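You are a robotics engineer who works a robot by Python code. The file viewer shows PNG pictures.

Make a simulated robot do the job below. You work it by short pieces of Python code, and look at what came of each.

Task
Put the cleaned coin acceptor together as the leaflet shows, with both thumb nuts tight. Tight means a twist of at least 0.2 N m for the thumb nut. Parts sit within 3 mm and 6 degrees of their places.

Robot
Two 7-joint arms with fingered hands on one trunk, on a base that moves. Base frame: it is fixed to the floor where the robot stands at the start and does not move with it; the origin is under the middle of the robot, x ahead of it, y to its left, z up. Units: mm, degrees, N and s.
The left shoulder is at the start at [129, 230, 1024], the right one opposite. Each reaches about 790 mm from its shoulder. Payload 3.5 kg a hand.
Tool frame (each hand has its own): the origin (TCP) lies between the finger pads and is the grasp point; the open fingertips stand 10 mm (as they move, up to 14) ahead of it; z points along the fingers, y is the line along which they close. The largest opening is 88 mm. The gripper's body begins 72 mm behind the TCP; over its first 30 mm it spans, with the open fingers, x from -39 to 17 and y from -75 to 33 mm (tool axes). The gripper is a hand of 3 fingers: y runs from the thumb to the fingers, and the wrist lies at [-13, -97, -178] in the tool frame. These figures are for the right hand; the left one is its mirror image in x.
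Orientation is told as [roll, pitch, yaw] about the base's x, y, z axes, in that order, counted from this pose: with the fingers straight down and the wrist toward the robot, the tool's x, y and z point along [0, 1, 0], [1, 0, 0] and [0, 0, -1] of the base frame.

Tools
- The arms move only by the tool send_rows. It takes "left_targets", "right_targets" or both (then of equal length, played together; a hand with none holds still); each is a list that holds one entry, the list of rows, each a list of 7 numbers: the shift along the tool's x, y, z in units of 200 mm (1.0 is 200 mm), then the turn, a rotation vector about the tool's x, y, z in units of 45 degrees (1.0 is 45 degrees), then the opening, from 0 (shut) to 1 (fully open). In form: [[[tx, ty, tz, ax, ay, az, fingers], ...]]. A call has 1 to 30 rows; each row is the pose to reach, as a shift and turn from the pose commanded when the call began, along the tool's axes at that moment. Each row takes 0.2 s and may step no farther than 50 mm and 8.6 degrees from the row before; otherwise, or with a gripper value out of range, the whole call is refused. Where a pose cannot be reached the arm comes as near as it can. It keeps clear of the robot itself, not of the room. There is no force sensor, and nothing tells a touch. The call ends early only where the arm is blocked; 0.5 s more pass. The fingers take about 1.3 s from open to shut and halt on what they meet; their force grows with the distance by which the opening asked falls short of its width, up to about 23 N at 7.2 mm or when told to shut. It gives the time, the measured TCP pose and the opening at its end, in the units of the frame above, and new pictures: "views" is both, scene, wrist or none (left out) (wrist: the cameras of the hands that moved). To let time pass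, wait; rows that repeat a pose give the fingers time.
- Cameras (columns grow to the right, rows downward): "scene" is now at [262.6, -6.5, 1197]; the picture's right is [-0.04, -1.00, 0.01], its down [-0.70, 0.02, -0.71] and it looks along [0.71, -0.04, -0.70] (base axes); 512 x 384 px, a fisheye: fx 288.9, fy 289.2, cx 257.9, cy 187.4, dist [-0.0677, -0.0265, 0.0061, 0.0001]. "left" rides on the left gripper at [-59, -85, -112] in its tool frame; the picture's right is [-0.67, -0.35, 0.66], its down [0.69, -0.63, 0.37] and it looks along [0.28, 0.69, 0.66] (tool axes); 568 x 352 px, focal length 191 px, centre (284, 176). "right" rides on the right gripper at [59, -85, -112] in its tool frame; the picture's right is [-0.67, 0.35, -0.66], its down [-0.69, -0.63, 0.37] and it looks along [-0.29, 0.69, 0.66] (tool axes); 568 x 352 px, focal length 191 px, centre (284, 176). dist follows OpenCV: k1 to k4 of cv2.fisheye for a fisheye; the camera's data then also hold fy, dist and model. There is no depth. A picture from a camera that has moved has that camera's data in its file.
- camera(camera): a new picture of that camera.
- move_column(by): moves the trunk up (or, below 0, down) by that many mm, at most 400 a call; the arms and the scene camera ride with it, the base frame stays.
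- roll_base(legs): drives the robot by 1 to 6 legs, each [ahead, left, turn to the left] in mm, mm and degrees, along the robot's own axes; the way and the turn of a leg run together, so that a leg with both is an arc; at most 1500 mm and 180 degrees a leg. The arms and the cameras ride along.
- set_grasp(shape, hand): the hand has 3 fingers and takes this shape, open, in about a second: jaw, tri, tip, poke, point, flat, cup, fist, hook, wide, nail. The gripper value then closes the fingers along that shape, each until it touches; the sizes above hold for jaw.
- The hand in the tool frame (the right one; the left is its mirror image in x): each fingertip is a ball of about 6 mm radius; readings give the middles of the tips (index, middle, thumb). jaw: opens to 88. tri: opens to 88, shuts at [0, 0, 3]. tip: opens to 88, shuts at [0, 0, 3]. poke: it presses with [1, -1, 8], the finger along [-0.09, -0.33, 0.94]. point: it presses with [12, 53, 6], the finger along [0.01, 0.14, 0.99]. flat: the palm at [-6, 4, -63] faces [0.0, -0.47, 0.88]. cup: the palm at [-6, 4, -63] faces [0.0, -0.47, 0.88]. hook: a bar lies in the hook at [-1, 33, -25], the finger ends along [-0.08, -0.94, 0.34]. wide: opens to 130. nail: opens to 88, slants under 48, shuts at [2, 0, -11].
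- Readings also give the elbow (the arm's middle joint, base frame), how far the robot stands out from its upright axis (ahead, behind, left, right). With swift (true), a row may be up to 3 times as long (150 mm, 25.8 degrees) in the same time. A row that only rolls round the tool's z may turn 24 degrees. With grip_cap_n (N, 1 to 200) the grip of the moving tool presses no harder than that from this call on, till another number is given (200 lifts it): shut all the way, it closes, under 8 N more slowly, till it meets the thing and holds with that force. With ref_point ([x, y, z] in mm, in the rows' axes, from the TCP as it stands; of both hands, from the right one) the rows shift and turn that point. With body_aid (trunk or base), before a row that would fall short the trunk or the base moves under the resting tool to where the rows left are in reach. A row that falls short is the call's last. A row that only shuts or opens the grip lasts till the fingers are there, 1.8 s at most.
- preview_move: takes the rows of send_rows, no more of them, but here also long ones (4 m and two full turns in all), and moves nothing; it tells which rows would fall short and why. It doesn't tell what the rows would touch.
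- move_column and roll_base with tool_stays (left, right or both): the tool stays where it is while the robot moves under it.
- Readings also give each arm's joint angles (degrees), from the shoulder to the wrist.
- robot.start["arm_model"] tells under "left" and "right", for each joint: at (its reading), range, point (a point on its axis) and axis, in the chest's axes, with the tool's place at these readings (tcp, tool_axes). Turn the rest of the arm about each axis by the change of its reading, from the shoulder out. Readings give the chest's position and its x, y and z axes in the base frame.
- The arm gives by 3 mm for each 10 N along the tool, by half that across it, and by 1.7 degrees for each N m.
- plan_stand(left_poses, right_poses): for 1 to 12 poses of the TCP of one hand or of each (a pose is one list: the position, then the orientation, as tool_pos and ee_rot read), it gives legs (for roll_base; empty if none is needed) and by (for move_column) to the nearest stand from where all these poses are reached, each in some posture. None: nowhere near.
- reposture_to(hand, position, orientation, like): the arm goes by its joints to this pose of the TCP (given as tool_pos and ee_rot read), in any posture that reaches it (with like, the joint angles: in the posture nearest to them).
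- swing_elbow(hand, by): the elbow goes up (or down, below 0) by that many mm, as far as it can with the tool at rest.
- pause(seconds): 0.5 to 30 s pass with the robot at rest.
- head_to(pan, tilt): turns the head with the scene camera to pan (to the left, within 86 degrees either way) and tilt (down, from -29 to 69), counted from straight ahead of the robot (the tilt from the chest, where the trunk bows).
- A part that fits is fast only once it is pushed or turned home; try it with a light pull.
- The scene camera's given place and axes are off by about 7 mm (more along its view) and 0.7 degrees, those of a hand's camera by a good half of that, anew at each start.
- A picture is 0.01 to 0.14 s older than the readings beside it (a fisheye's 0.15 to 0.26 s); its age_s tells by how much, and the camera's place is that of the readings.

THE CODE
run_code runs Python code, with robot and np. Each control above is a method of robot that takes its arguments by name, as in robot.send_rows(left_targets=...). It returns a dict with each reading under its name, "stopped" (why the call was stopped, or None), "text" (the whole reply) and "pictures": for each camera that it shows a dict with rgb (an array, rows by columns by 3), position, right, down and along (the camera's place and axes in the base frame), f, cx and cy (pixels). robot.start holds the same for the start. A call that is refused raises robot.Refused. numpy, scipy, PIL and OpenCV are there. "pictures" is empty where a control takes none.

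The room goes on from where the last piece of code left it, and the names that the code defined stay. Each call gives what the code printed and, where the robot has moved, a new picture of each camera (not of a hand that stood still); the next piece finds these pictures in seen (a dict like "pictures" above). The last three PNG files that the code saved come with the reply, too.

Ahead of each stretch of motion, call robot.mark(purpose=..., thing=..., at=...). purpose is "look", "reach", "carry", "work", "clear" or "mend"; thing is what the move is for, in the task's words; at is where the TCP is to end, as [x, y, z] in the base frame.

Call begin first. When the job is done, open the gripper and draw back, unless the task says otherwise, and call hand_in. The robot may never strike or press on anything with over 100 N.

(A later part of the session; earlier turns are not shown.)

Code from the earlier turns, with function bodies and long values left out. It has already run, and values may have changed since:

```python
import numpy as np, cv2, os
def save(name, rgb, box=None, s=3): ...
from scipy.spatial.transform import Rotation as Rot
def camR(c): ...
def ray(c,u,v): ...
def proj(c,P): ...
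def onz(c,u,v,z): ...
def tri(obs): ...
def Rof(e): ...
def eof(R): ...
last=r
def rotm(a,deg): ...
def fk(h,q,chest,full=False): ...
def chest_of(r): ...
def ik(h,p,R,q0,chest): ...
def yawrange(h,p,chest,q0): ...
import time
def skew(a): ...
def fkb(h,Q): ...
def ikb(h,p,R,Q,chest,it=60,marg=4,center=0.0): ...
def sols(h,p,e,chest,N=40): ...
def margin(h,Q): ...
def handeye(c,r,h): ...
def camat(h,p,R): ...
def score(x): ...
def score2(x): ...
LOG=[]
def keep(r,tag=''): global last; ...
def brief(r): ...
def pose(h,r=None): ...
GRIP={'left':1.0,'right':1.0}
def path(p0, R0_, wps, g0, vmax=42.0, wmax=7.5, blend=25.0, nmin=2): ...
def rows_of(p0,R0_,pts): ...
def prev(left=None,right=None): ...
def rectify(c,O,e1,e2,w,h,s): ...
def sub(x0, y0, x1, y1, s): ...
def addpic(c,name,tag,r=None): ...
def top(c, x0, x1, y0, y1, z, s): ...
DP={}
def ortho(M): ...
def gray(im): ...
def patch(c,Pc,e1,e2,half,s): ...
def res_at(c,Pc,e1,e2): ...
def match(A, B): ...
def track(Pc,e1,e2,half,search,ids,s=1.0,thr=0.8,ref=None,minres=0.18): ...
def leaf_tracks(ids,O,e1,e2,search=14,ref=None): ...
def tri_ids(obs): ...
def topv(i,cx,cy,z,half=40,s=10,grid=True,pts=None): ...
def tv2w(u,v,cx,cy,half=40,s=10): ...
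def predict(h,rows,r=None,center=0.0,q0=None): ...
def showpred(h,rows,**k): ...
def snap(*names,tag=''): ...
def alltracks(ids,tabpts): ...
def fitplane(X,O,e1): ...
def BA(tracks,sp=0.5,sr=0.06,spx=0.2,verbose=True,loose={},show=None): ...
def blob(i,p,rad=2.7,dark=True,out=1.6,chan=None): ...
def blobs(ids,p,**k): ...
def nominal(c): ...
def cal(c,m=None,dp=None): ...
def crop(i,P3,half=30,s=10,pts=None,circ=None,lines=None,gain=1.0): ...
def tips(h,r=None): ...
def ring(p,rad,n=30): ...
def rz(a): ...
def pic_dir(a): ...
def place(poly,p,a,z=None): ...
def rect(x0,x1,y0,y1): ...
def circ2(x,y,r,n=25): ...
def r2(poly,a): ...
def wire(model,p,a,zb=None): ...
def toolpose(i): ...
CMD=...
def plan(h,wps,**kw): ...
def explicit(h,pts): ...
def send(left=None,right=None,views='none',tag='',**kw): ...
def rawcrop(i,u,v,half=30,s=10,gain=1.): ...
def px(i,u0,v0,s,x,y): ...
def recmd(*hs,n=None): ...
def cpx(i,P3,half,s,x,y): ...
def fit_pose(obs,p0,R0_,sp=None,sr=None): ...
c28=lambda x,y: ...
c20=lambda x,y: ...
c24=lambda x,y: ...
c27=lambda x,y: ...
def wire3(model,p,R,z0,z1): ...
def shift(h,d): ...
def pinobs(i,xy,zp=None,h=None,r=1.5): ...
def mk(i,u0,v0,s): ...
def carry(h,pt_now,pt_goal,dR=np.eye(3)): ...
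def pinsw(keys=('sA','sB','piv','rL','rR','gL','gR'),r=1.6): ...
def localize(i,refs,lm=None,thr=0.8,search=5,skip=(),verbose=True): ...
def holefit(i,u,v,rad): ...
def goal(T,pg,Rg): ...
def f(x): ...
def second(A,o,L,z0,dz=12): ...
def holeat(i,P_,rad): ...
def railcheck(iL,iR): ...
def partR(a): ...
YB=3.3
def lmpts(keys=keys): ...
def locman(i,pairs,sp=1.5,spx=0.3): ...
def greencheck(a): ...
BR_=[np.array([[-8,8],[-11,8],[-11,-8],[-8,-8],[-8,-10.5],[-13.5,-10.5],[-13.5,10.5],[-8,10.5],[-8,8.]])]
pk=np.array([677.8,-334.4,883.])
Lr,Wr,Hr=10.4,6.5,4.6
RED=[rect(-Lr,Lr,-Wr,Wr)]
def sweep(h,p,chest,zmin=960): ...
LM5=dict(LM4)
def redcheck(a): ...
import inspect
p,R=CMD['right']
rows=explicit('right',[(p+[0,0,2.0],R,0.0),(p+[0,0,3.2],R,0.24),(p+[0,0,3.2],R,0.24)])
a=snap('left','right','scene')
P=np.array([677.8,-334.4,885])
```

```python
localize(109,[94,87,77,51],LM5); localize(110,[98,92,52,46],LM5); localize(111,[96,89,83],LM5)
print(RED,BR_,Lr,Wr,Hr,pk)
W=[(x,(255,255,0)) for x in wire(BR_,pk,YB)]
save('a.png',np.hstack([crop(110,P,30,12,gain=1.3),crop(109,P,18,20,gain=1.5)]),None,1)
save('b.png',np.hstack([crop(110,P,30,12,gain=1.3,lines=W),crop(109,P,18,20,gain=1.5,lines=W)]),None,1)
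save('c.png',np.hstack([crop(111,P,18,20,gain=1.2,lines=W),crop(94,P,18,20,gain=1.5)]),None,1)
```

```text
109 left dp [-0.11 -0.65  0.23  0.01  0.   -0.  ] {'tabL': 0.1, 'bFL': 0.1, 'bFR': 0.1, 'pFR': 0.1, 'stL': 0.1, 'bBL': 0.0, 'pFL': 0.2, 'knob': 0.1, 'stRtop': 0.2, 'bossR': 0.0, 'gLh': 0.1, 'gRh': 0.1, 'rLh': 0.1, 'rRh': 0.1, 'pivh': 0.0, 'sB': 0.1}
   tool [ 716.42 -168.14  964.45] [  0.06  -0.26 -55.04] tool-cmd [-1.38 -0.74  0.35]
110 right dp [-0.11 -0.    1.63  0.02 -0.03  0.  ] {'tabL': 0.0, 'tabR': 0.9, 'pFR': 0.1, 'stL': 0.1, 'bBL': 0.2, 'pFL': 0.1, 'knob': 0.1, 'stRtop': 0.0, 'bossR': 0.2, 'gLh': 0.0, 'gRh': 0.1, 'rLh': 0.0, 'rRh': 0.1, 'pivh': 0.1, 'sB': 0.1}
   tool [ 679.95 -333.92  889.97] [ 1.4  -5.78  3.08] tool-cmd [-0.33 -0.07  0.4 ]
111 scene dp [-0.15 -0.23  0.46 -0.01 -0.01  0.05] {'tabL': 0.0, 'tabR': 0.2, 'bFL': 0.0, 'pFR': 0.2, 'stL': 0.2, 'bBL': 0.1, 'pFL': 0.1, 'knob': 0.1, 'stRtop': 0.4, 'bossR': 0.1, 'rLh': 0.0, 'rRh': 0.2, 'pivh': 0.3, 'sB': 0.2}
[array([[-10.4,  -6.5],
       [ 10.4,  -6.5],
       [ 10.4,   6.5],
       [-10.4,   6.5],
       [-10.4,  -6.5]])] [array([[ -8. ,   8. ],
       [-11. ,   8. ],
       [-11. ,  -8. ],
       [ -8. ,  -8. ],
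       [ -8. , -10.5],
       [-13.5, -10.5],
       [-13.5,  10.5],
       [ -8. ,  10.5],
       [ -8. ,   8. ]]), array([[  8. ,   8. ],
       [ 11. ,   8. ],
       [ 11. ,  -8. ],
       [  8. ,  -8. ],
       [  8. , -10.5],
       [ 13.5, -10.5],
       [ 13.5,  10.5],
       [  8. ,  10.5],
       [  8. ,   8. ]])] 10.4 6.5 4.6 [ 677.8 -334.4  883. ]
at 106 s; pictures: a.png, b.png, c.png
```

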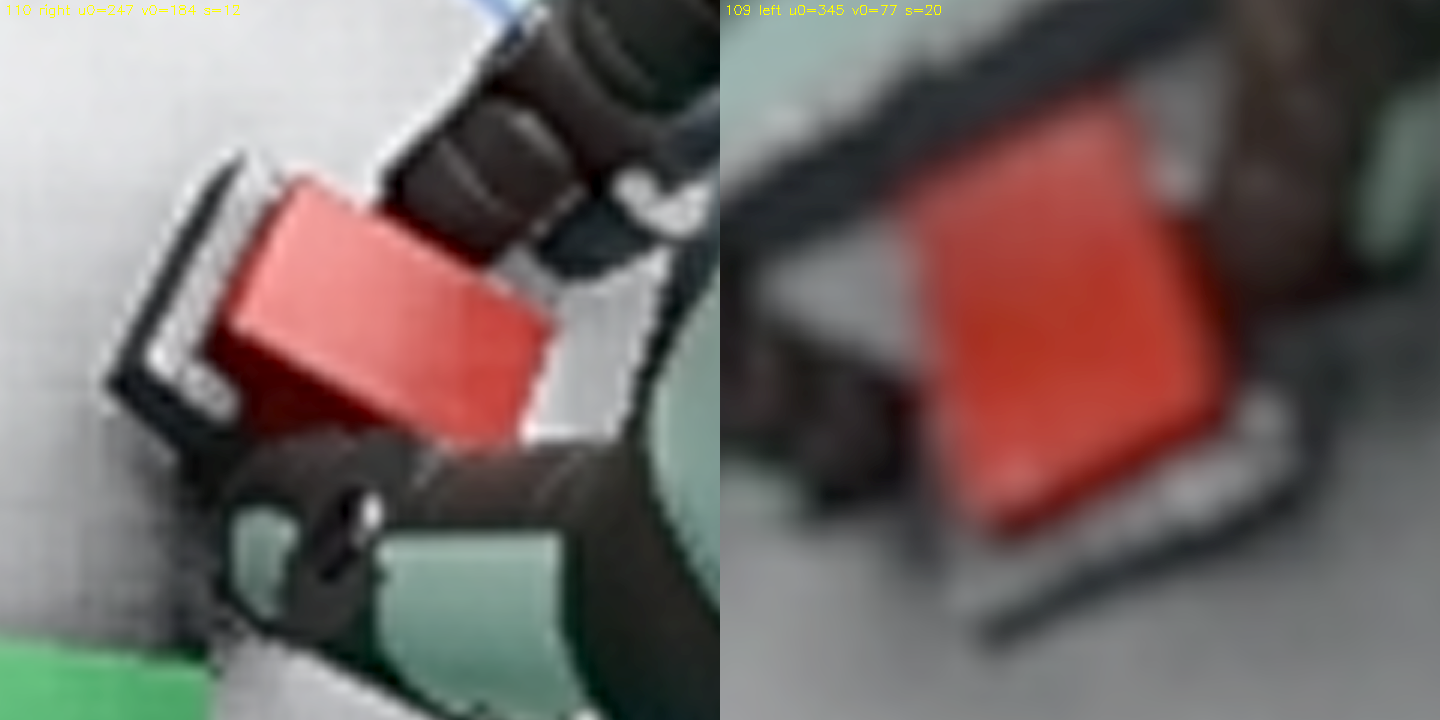

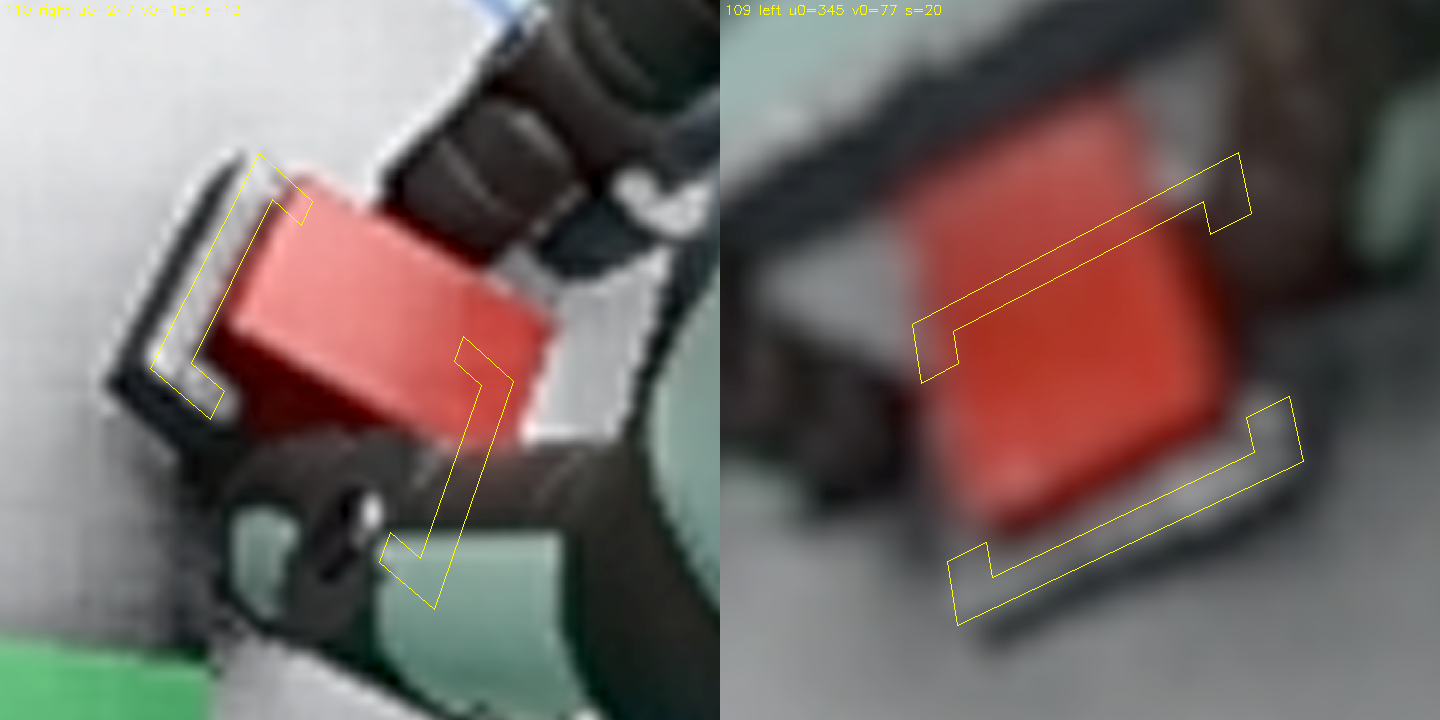

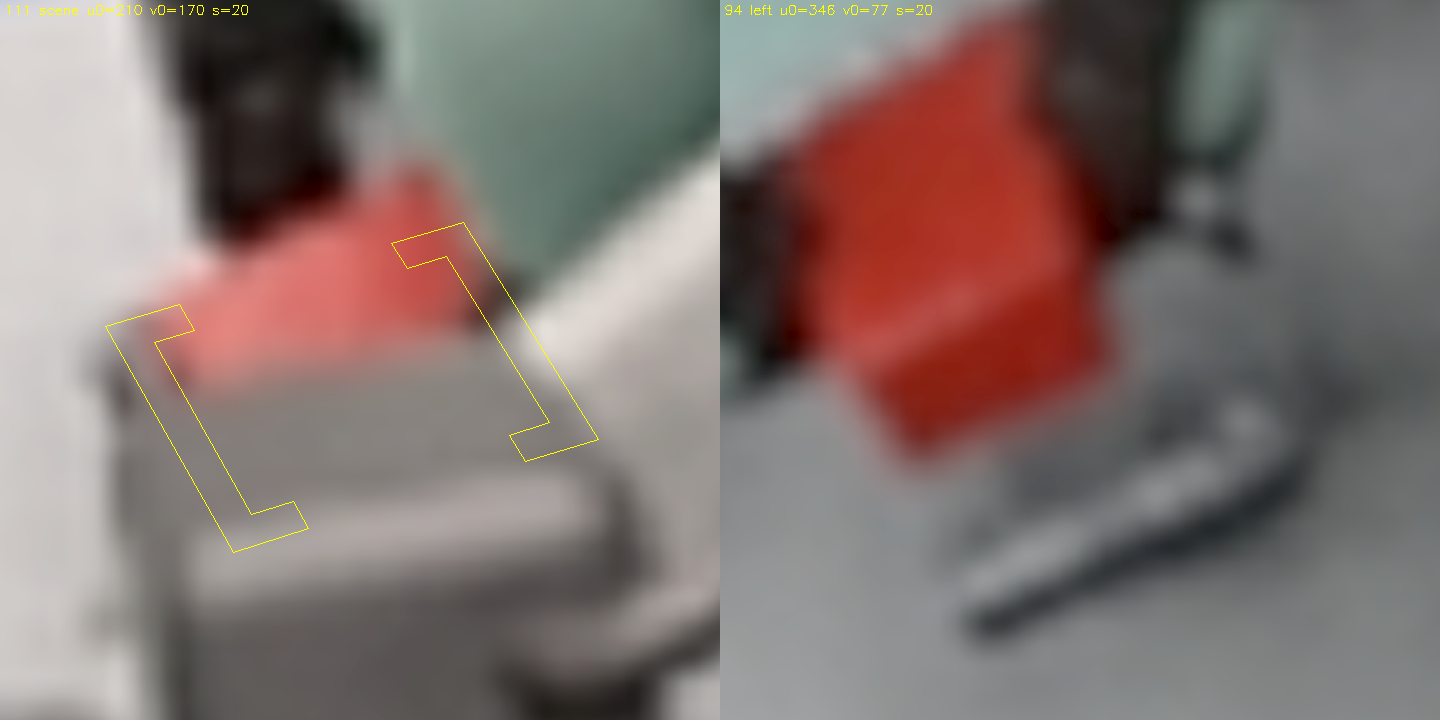

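```python
m1=mk(110,247,184,12); m2=mk(109,345-36,77,20); m3=mk(111,210,170,20)
Rb=partR(YB); print(Rb)
cs={'LB':[m1(300,174),m2(985,522),m3(140,290)],'LF':[m1(228,328),m2(1224,398)],'RB':[m1(556,322),m2(893,190),m3(425,152)]}
for k,o in cs.items():
    X=tri_ids(o); X=X[0] if isinstance(X,tuple) else X
    print(k,X,Rb.T@(X-pk))
for (L_,W_) in ((10.4,6.5),(10.,6.5),(10.5,7),(10,6)):
    obs=[((-L_,W_,Hr),m1(300,174)),((-L_,W_,Hr),m2(985,522)),((-L_,W_,Hr),m3(140,290)),((-L_,-W_,Hr),m1(228,328)),((-L_,-W_,Hr),m2(1224,398)),((L_,W_,Hr),m1(556,322)),((L_,W_,Hr),m2(893,190)),((L_,W_,Hr),m3(425,152)),((L_,-W_,Hr),m2(1115,86))]
    pb,Rbk=fit_pose(obs,pk+[0,0,4],Rb)
    print(L_,W_,Rb.T@(pb-pk),Rot.from_matrix(Rb.T@Rbk).as_rotvec(degrees=True))
    for sx in(-1,1):
        for sy in(-1,1): print('   bottom',sx,sy,Rb.T@(pb+Rbk@[sx*L_,sy*W_,-Hr]-pk))
```

```text
[[ 0.06  1.    0.  ]
 [-1.    0.06  0.  ]
 [ 0.    0.    1.  ]]
LB [ 683.41 -321.35  889.42] [-12.71   6.36   6.42]
LF [ 668.78 -322.8   888.88] [-12.1   -8.34   5.88]
RB [ 683.59 -341.14  897.4 ] [ 7.07  5.39 14.4 ]
rms 0.64
10.4 6.5 [-0.96 -0.74  5.66] [  5.35 -20.87   1.44]
   bottom -1 -1 [-8.77 -6.85 -2.89]
   bottom -1 1 [-9.31  6.09 -1.77]
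   bottom 1 -1 [10.66 -6.69  4.53]
   bottom 1 1 [10.12  6.25  5.66]
rms 0.73
10.0 6.5 [-1.05 -0.9   5.89] [  4.93 -23.09   0.31]
   bottom -1 -1 [-8.31 -6.87 -2.78]
   bottom -1 1 [-8.59  6.08 -1.7 ]
   bottom 1 -1 [10.09 -7.11  5.06]
   bottom 1 1 [9.8  5.84 6.13]
rms 0.58
10.5 7 [-0.82 -0.97  5.45] [  1.39 -20.4    0.5 ]
   bottom -1 -1 [-8.97 -7.9  -2.68]
   bottom -1 1 [-9.15  6.1  -2.37]
   bottom 1 -1 [10.71 -7.81  4.64]
   bottom 1 1 [10.53  6.19  4.95]
rms 0.83
10 6 [-1.15 -0.63  6.1 ] [  8.88 -23.39   1.45]
   bottom -1 -1 [-8.19 -5.78 -2.91]
   bottom -1 1 [-8.85  6.07 -1.17]
   bottom 1 -1 [10.17 -5.91  5.04]
   bottom 1 1 [9.5  5.94 6.78]
at 106 s; pictures: none, as the robot has not moved
```

```python
for i in sorted(LOG) if isinstance(LOG,dict) else range(len(LOG)):
    c=LOG[i]
    print(i,c['name'],np.round(c['position']),c.get('tag',''),end=' | ')
print()
Pp=np.array([677.8,-334.4,880])
ims=[crop(i,Pp,h,360//h//1 if False else int(240/h),gain=1.3) for i,h in ((43,30),(46,30),(52,30),(92,30),(55,24),(63,24))]
save('a.png',np.vstack([np.hstack(ims[:3]),np.hstack(ims[3:])]),None,1)
```

```text
0 scene [ 263.   -6. 1197.] start | 1 right [ 285. -357. 1094.] start | 2 left [ 472.  -45. 1250.] start | 3 scene [ 249.   66. 1231.] head left | 4 scene [ 360.  231. 1231.] roll1 | 5 scene [ 359.  230. 1231.] leaflet | 6 left [ 695.  484. 1167.] leaflet | 7 right [ 397. -191. 1095.] after roll1 | 8 scene [ 359.  230. 1231.] rest | 9 right [ 471.  191. 1110.]  | 10 scene [ 365.  232. 1224.]  | 11 left [ 499.  392. 1015.]  | 12 right [ 475.  217. 1016.]  | 13 scene [ 365.  232. 1224.]  | 14 left [500. 395. 975.]  | 15 right [477. 214. 976.]  | 16 scene [ 365.  232. 1224.]  | 17 left [500. 392. 976.]  | 18 right [475. 205. 973.]  | 19 left [ 468.  369. 1062.]  | 20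 right [ 473.  207. 1061.]  | 21 scene [ 365.  119. 1184.]  | 22 scene [ 393. -202. 1184.] roll2 | 23 left [ 496.   46. 1062.]  | 24 right [ 501. -114. 1060.]  | 25 scene [ 393. -203. 1184.]  | 26 scene [ 390.  121. 1184.] roll3 | 27 left [ 492.  370. 1063.]  | 28 right [ 503.  189. 1024.]  | 29 left [ 492.  370. 1063.]  | 30 right [505. 189. 995.]  | 31 left [ 492.  370. 1063.]  | 32 right [490. 237. 964.]  | 33 left [ 492.  370. 1063.]  | 34 right [ 483.  232. 1015.]  | 35 left [ 492.  370. 1063.]  | 36 right [495. 268. 966.]  | 37 left [ 492.  370. 1063.]  | 38 right [ 495.  244. 1024.]  | 39 left [ 492.  370. 1063.]  | 40 right [ 495.  240. 1039.]  | 41 scene [ 393. -206. 1185.] roll4 | 42 left [ 595.  -94. 1087.]  | 43 right [ 597. -216. 1029.]  | 44 scene [ 394. -209. 1184.]  | 45 left [ 595.  -94. 1087.]  | 46 right [ 598. -196. 1000.]  | 47 scene [ 394. -209. 1184.]  | 48 left [ 595.  -94. 1087.]  | 49 right [ 597. -194.  990.]  | 50 scene [ 394. -209. 1184.]  | 51 left [ 595.  -94. 1087.]  | 52 right [ 603. -191. 1017.]  | 53 scene [ 393. -209. 1184.]  | 54 left [ 554. -303. 1028.]  | 55 right [ 580. -450. 1046.]  | 56 scene [ 396. -210. 1179.]  | 57 left [ 556. -312. 1009.]  | 58 right [ 580. -450. 1046.]  | 59 scene [ 396. -210. 1179.]  | 60 left [ 556. -310. 1000.]  | 61 right [ 580. -450. 1046.]  | 62 left [ 556. -309. 1034.]  | 63 right [ 580. -450. 1046.]  | 64 scene [ 396. -210. 1179.]  | 65 left [ 589.  391. 1014.]  | 66 left [590. 389. 969.]  | 67 left [588. 390. 980.]  | 68 left [ 563. -413. 1012.]  | 69 right [ 628. -525. 1046.]  | 70 scene [ 393. -211. 1185.]  | 71 left [ 563. -407. 1002.]  | 72 right [ 628. -525. 1046.]  | 73 scene [ 394. -211. 1182.]  | 74 left [ 562. -408.  995.]  | 75 right [ 628. -525. 1046.]  | 76 scene [ 392. -211. 1186.]  | 77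 left [ 546. -133. 1074.]  | 78 right [ 628. -525. 1046.]  | 79 scene [ 394. -210. 1184.]  | 80 scene [ 467. -210. 1184.] roll5 | 81 left [ 620. -132. 1075.]  | 82 right [ 825. -522. 1009.]  | 83 scene [ 468. -209. 1183.]  | 84 right [ 824. -529.  968.]  | 85 right [ 822. -530.  978.]  | 86 scene [ 468. -209. 1184.]  | 87 left [ 620. -132. 1075.]  | 88 right [ 582. -284. 1009.]  | 89 scene [ 468. -209. 1183.]  | 90 scene [ 440. -209. 1184.] roll6 | 91 left [ 620. -132. 1074.]  | 92 right [ 582. -284. 1008.]  | 93 scene [ 440. -209. 1184.]  | 94 left [ 620. -132. 1074.]  | 95 right [ 582. -284. 1008.]  | 96 scene [ 443. -209. 1179.]  | 97 left [ 619. -132. 1074.]  | 98 right [ 580. -286.  999.]  | 99 scene [ 442. -209. 1180.]  | 100 left [ 619. -132. 1076.]  | 101 right [ 580. -284.  994.]  | 102 scene [ 441. -209. 1180.]  | 103 left [ 619. -132. 1076.]  | 104 right [ 580. -284.  995.]  | 105 scene [ 442. -209. 1180.]  | 106 left [ 619. -132. 1076.]  | 107 right [ 580. -284.  995.]  | 108 scene [ 442. -209. 1180.]  | 109 left [ 620. -132. 1076.]  | 110 right [ 581. -283.  996.]  | 111 scene [ 443. -209. 1180.]  |
at 106 s; pictures: a.png
```

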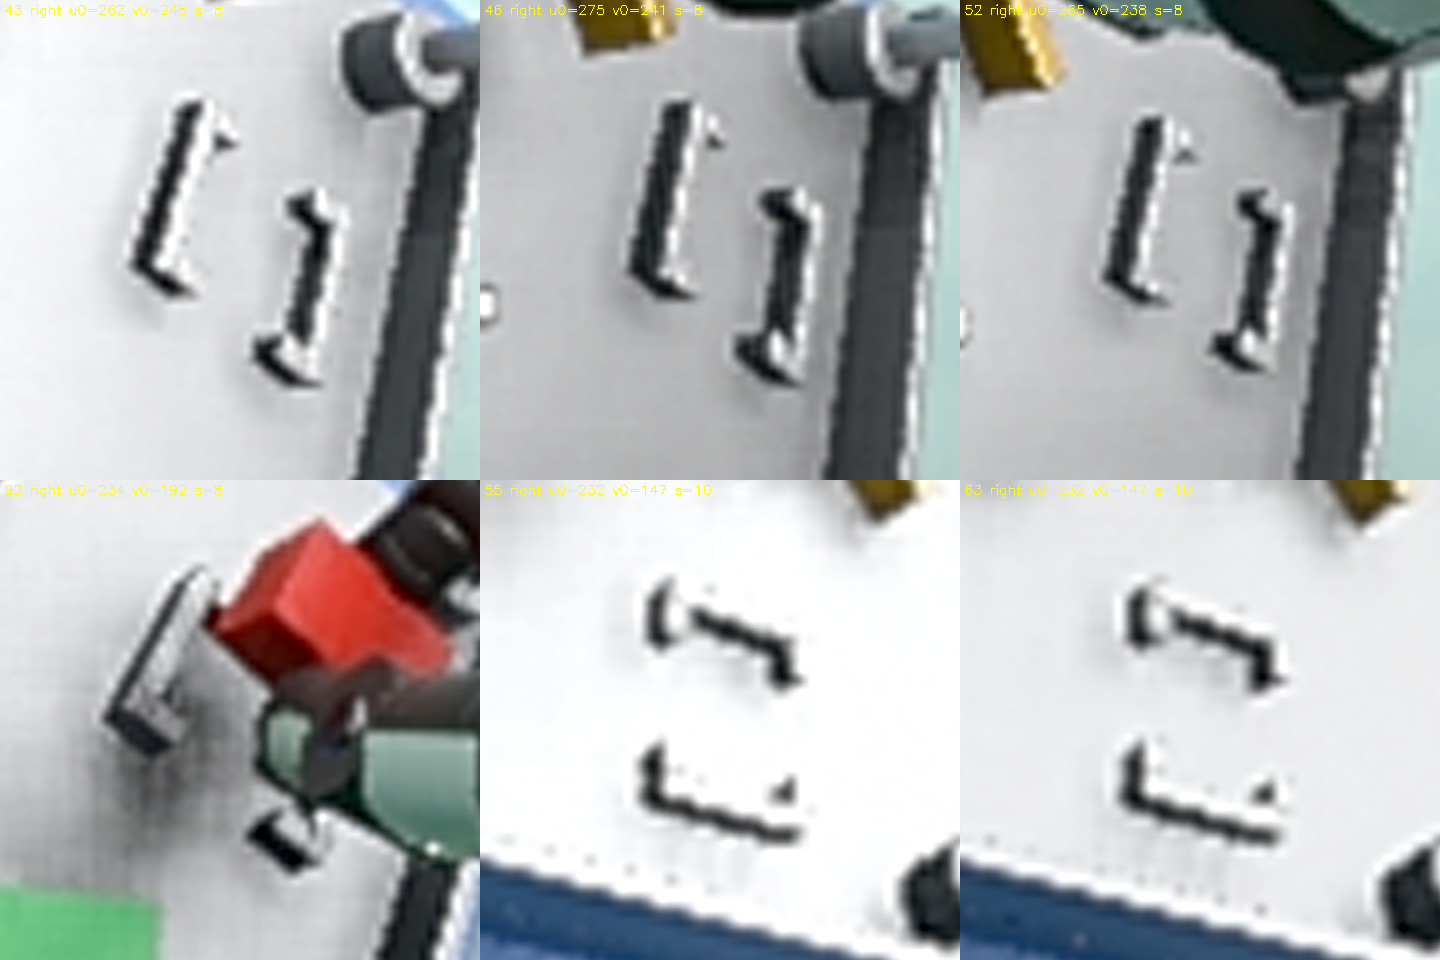

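```python
Pq=np.array([678,-326,897.])
save('a.png',np.hstack([crop(92,Pq,24,15,gain=1.5),crop(94,Pq,15,24,gain=1.5)]),None,1)
save('b.png',np.hstack([crop(98,Pq-[0,4,8],24,15,gain=1.5),crop(97,Pq-[0,0,8],15,24,gain=1.5)]),None,1)
save('c.png',np.hstack([crop(101,Pq-[0,4,10],24,15,gain=1.5),crop(100,Pq-[0,4,10],15,24,gain=1.5)]),None,1)
print(DP.get(92),DP.get(94),DP.get(97),DP.get(98))
```

```text
[-0.95 -0.86  0.9   0.02  0.   -0.02] [ 0.7  -0.68 -0.18 -0.    0.01 -0.03] [ 0.8  -0.88 -0.21 -0.01 -0.01  0.01] [-1.11 -0.24  1.47  0.04 -0.01  0.03]
at 106 s; pictures: a.png, b.png, c.png
```

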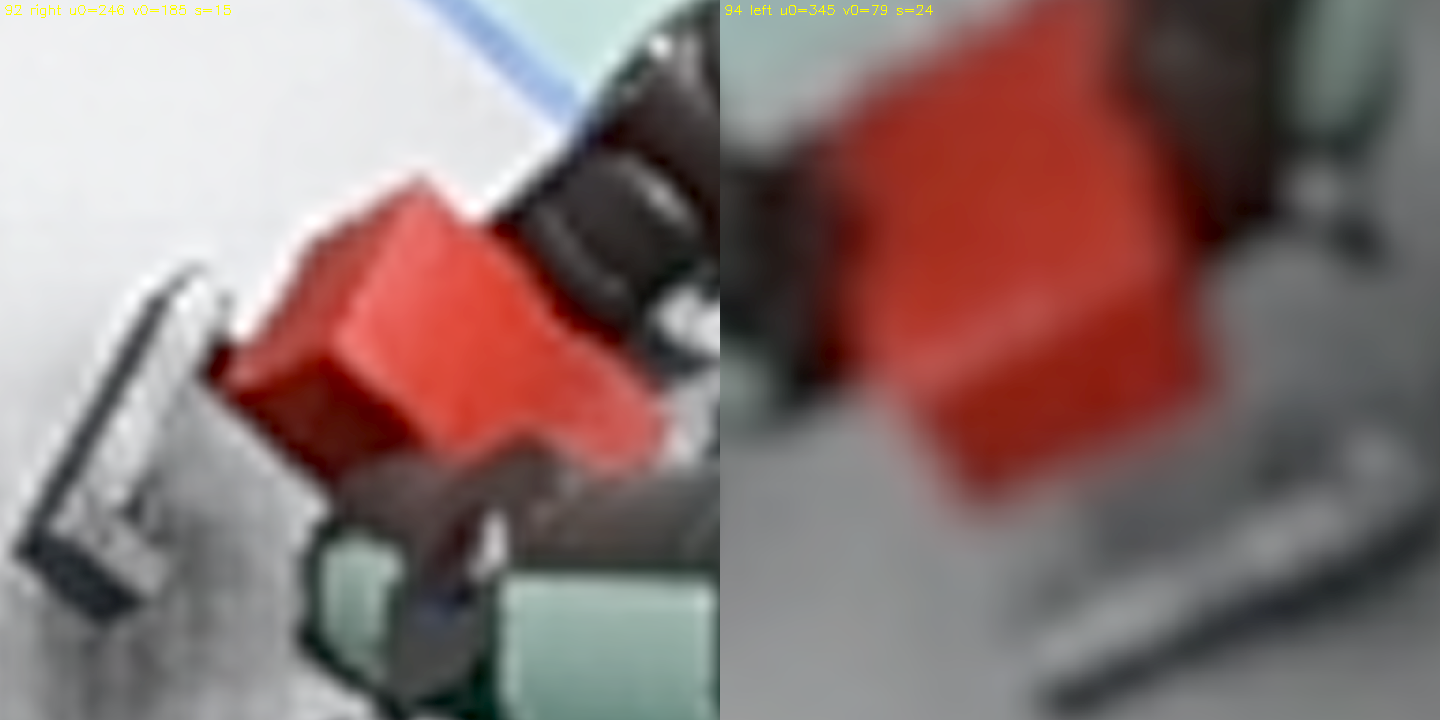

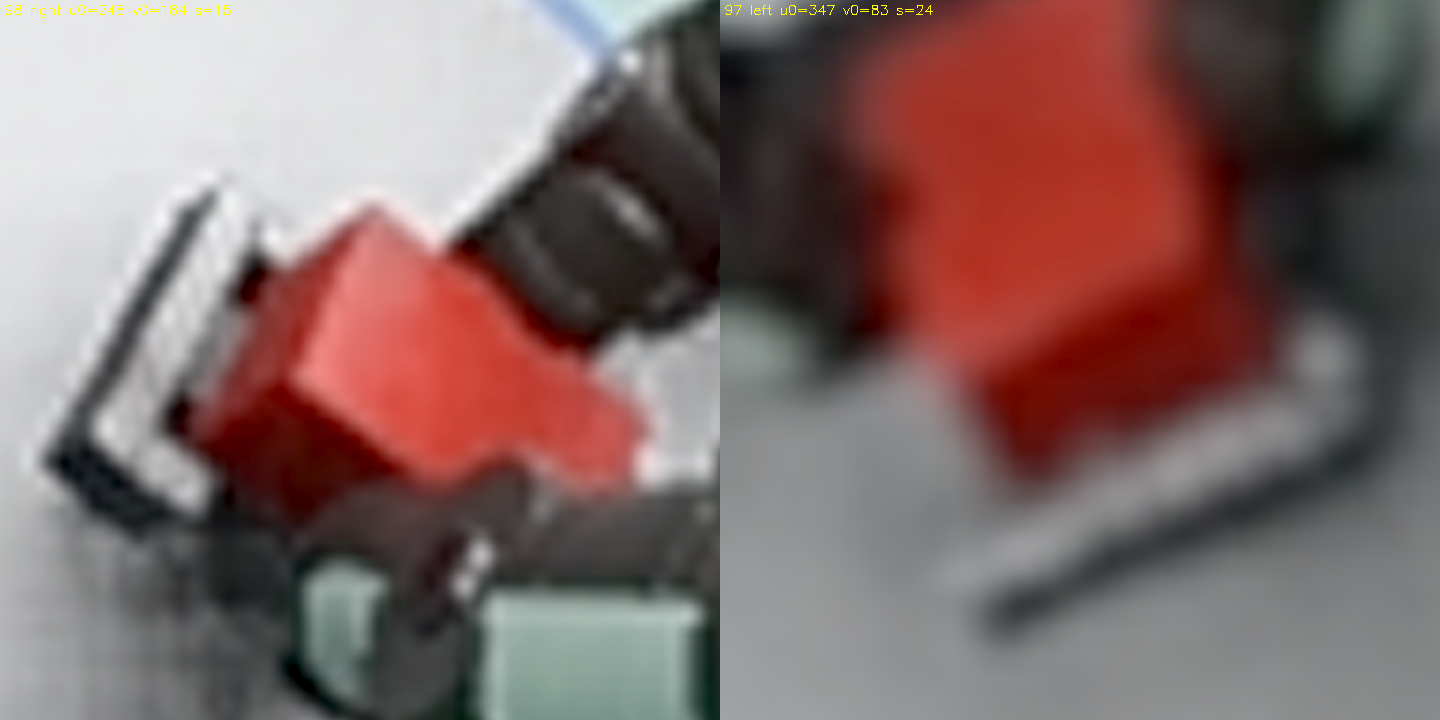

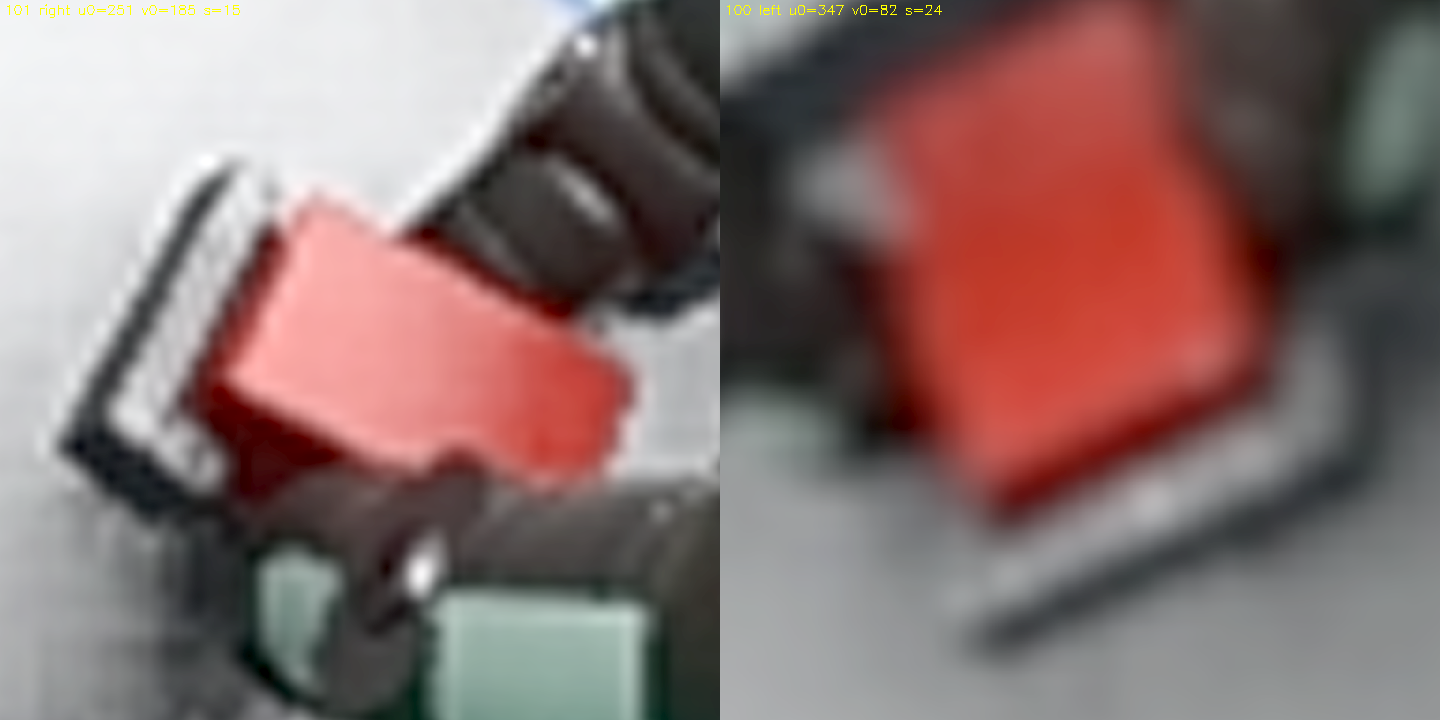

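```python
m1=mk(92,246,185,15); m2=mk(94,345-30,79,24)
cs={'TB':[m1(420,175),m2(905,395)],'TF':[m1(335,340),m2(1175,258)],'BB':[m1(312,240),m2(975,515)],'BF':[m1(222,385),m2(1218,385)],'TBR':[m1(672,420),m2(820,135)]}
Q={}
for k,o in cs.items():
    X=tri_ids(o); X=X[0] if isinstance(X,tuple) else X; Q[k]=X
    print(k,X,Rb.T@(X-pk))
m1=mk(98,248,184,15); m2=mk(97,347-30,83,24)
cs={'TB':[m1(375,205),m2(945,385)],'TF':[m1(292,378),m2(1205,250)],'BB':[m1(270,270),m2(1020,490)],'BF':[m1(190,437),m2(1280,365)],'TBR':[m1(650,420),m2(850,70)]}
for k,o in cs.items():
    X=tri_ids(o); X=X[0] if isinstance(X,tuple) else X; Q[k]=X
    print(k,X,Rb.T@(X-pk))
```

```text
TB [ 684.35 -321.05  904.19] [-12.95   7.31  21.19]
TF [ 671.2  -321.42  904.34] [-13.34  -5.84  21.34]
BB [ 684.57 -321.21  894.54] [-12.78   7.51  11.54]
BF [ 671.84 -320.87  895.67] [-13.85  -5.17  12.67]
TBR [ 688.63 -344.35  901.02] [10.56 10.24 18.02]
TB [ 683.49 -324.58  893.3 ] [-9.48  6.24 10.3 ]
TF [ 670.38 -325.49  893.23] [-9.33 -6.89 10.23]
BB [ 683.07 -324.56  884.23] [-9.52  5.83  1.23]
BF [ 670.   -325.37  884.34] [-9.47 -7.27  1.34]
TBR [ 685.92 -345.97  895.22] [12.02  7.44 12.22]
at 106 s; pictures: none, as the robot has not moved
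```

```python
W=[(x,(255,0,0)) for x in wire(BR_,pk,YB)]+[(x,(0,200,0)) for x in wire(BR_,pk-[0,0,4.7],YB)]
ims=[crop(i,Pp,h,int(360/h),gain=1.0,lines=W) for i,h in ((46,24),(92,30),(55,15),(54,24))]
save('a.png',np.vstack([np.hstack(ims[:2]),np.hstack(ims[2:])]),None,1)
ims=[crop(i,Pp,h,int(360/h),gain=1.0) for i,h in ((46,24),(92,30),(55,15),(54,24))]
save('b.png',np.vstack([np.hstack(ims[:2]),np.hstack(ims[2:])]),None,1)
```

```text
at 106 s; pictures: a.png, b.png
```

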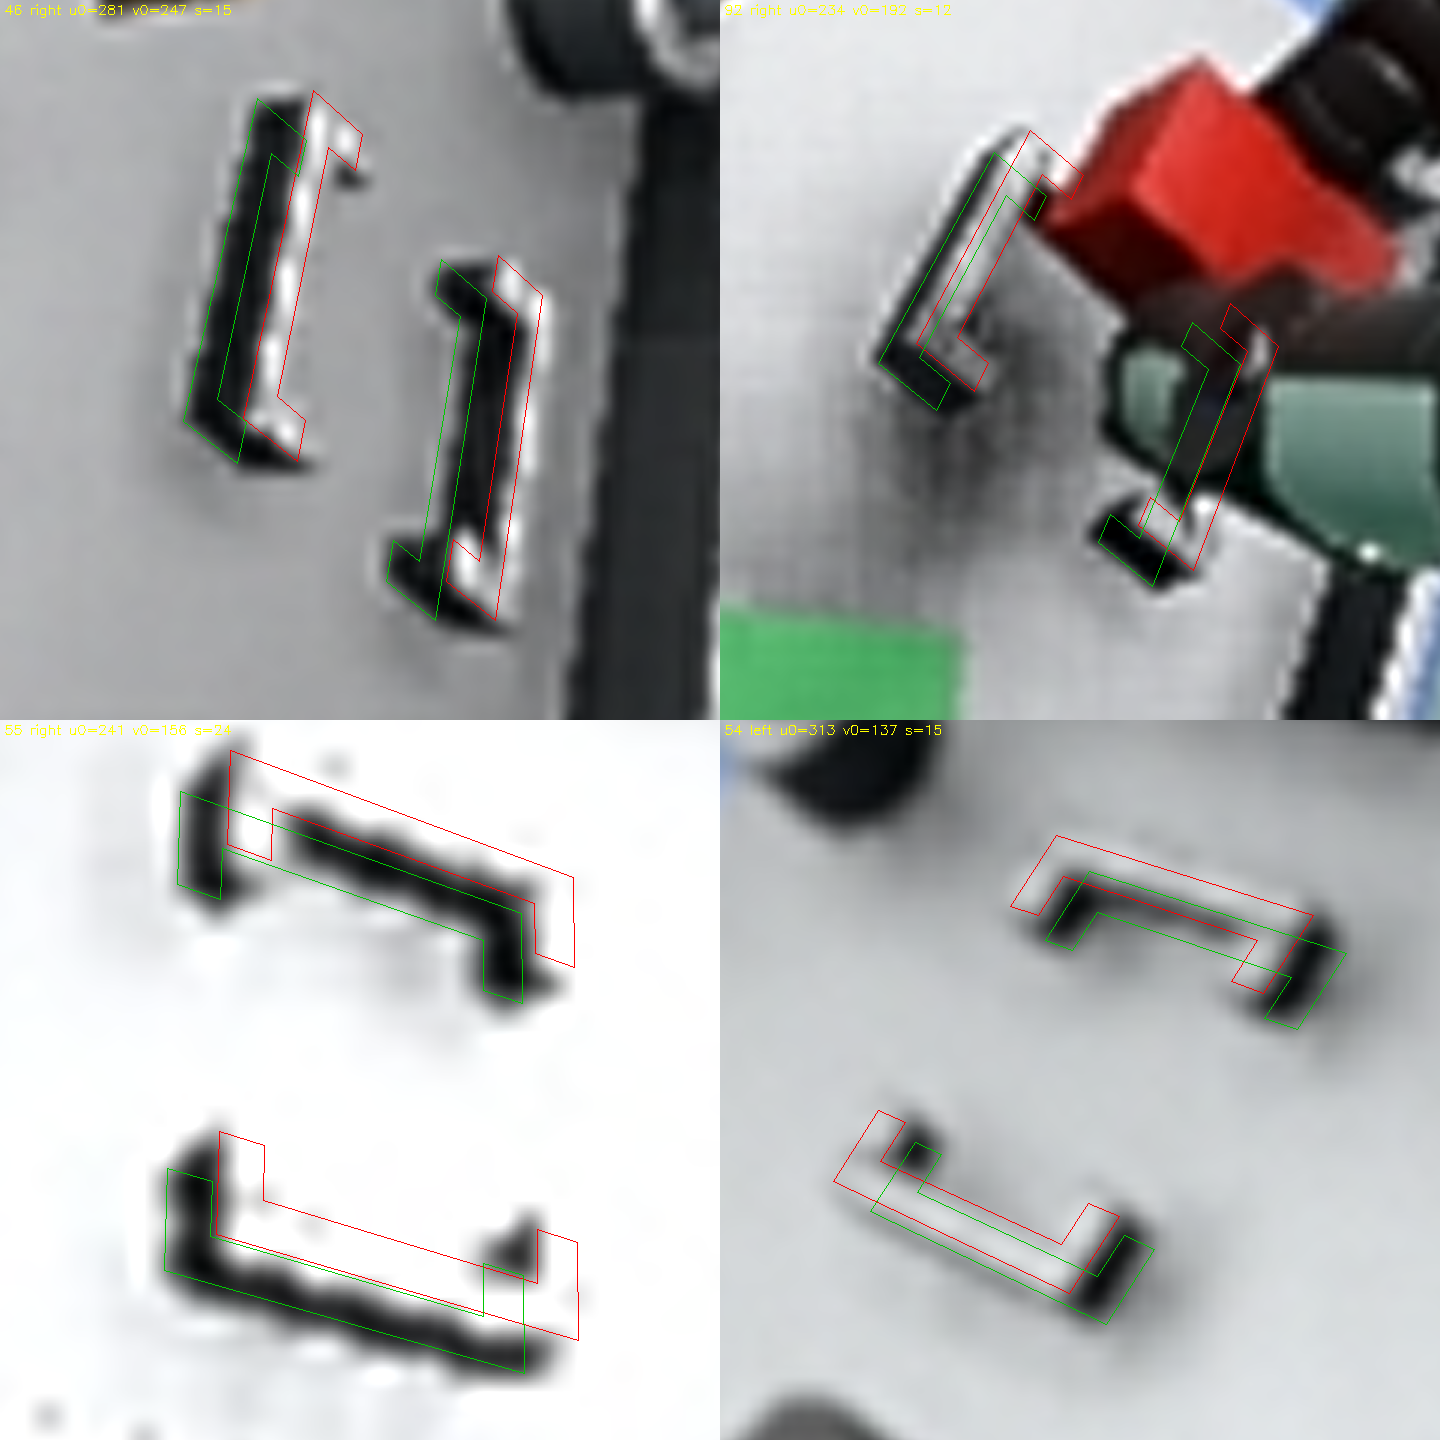

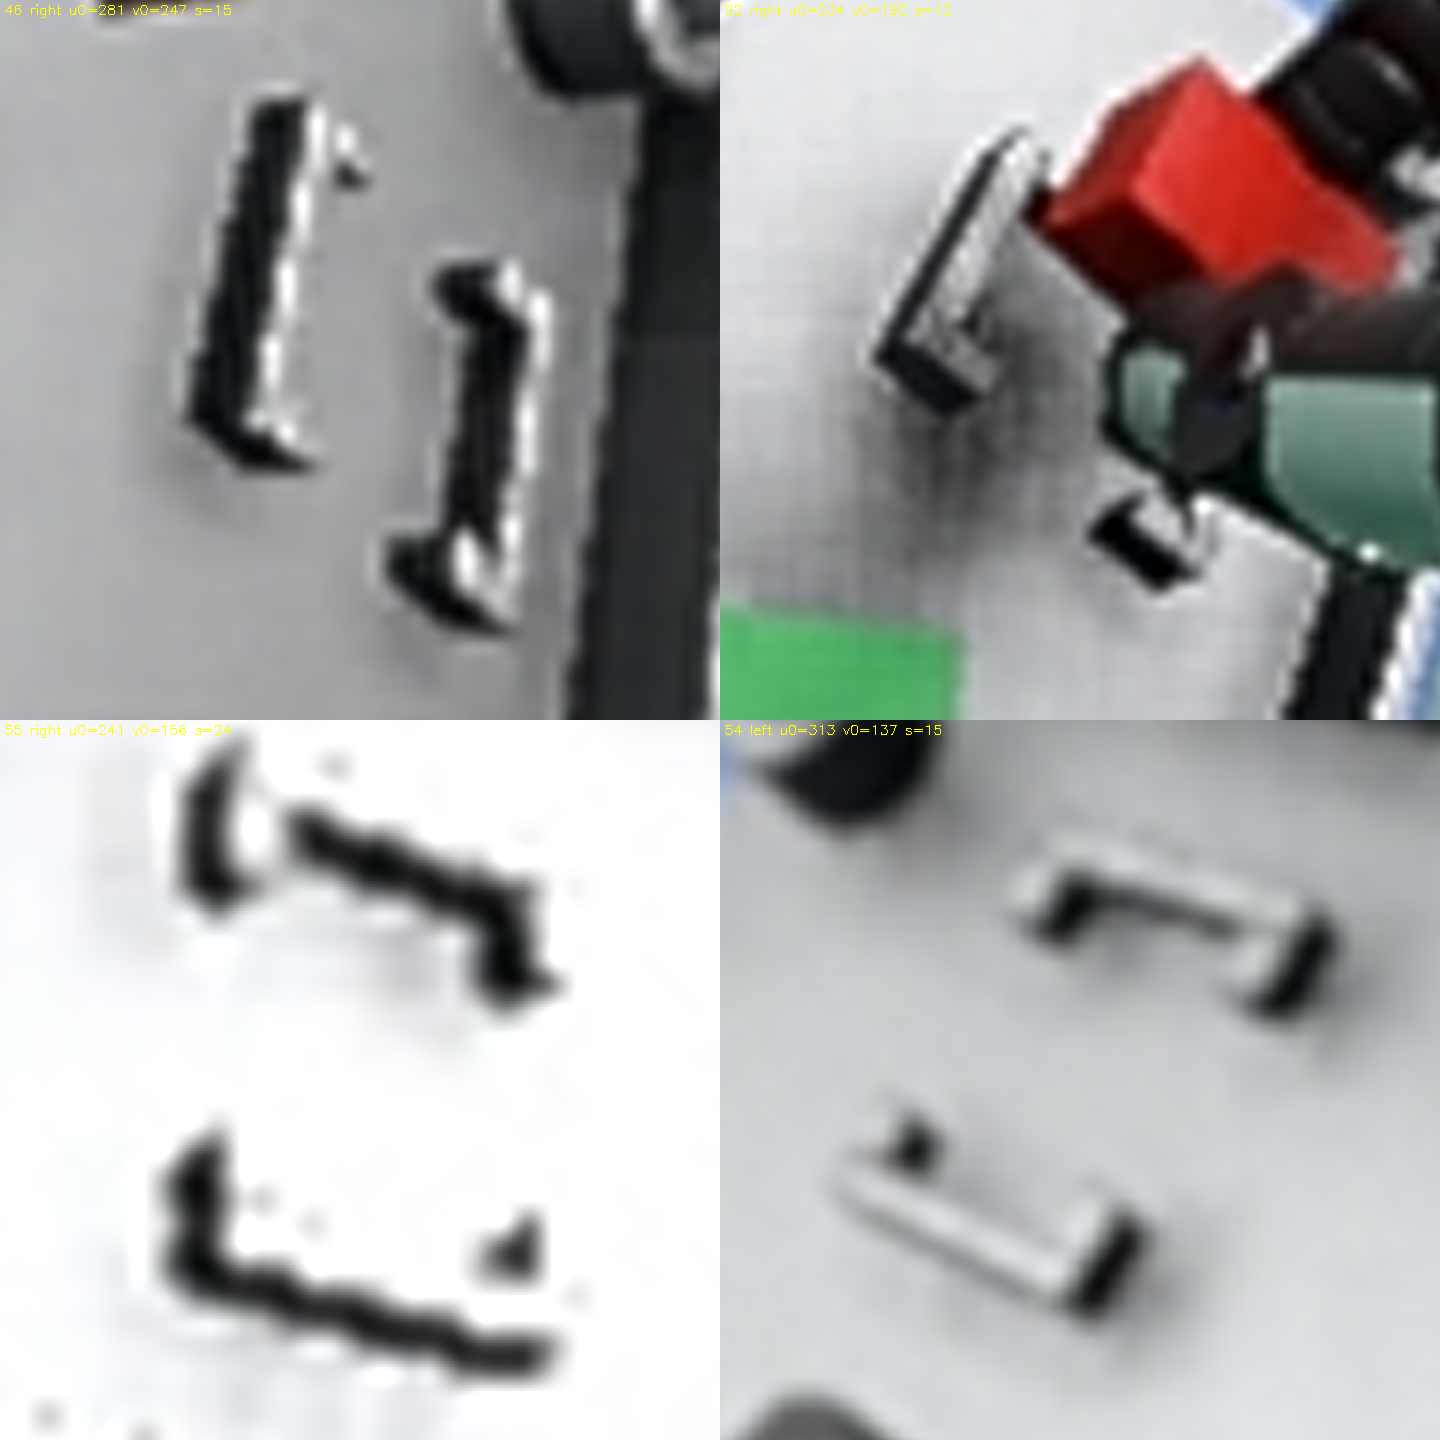

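```python
p,R=CMD['right']
pg=np.array([677.2,-339.2,898.5])
robot.mark(purpose='mend',thing='red block',at=pg.round().tolist())
pts=[(p+[0,0,6],R,0.24),(p+[-0.5,0,15],R,0.24),(np.array([678.6,-336,910]),R,0.1),(np.array([677.4,-339,910]),R,0.0),(np.r_[pg[:2],907],R,0.0),(np.r_[pg[:2],904],R,0.0),(np.r_[pg[:2],901],R,0.0),(pg,R,0.0)]
rows=explicit('right',pts); print(prev(None,rows))
r=send(right=rows)
time.sleep(0.2)
a=snap('left','right','scene')
W=[(x,(255,255,0)) for x in wire(BR_,pk,YB)]
localize(a[0],[109,94,87],LM5); localize(a[1],[110,98,92],LM5)
save('a.png',np.vstack([np.hstack([crop(a[1],P,30,12,gain=1.2),crop(a[0],P,24,15,gain=1.5)]),np.hstack([crop(a[2],P,30,12,gain=1.2),crop(a[0],P+[10,0,10],72,5,gain=1.2)])]),None,1)
```

```text
8 rows: every row is in reach
right fingertips at the last pose, as now bent (base frame): [[689.0, -339.0, 898.0], [670.0, -349.0, 948.0], [660.0, -342.0, 896.0]]
every row is in reach
right fingertips at the last pose, as now bent (base frame): [[689.0, -339.0, 898.0], [670.0, -349.0, 948.0], [660.0, -342.0, 896.0]]
t 108.4 stopped None chest [263.2, -164.0, 997.5]
  right cmd [ 677.2 -339.2  898.5] [ 1.3 -5.7  3. ] read-cmd [-1.6 -0.8  1.4] [0.1  0.01 0.03] gap 0.0 elb [492.9, -641.4, 1049.6] 
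    q [94.9, 83.3, -54.5, 141.6, 95.7, -100.6, 112.7] tips [[3.1, 2.3, 3.0], [-6.7, -3.4, -48.0], [-0.1, -5.4, 2.5]]
snap {'left': 112, 'right': 113, 'scene': 114}
112 left dp [-0.11 -1.37  0.42  0.02  0.01 -0.02] {'tabL': 0.1, 'bFL': 0.1, 'bFR': 0.1, 'pFR': 0.2, 'long': 0.1, 'stL': 0.0, 'bBL': 0.1, 'pFL': 0.1, 'knob': 0.1, 'stRtop': 0.2, 'bossR': 0.1, 'gLh': 0.2, 'gRh': 0.0, 'rLh': 0.2, 'rRh': 0.1, 'pivh': 0.1, 'sB': 0.1}
   tool [ 716.66 -168.18  964.02] [  0.03  -0.26 -55.03] tool-cmd [-1.14 -0.78 -0.08]
113 right dp [-0.88 -0.34  1.04  0.01 -0.01 -0.01] {'tabL': 0.0, 'tabR': 0.3, 'pFR': 0.1, 'stL': 0.1, 'bBL': 0.0, 'pFL': 0.1, 'knob': 0.1, 'stRtop': 0.2, 'bossR': 0.2, 'gLh': 0.0, 'gRh': 0.0, 'rLh': 0.0, 'rRh': 0.1, 'pivh': 0.2, 'sB': 0.4}
   tool [ 676.43 -339.37  898.83] [ 1.39 -5.75  3.09] tool-cmd [-0.77 -0.17  0.33]
at 108 s; pictures: scene, right, a.png
```

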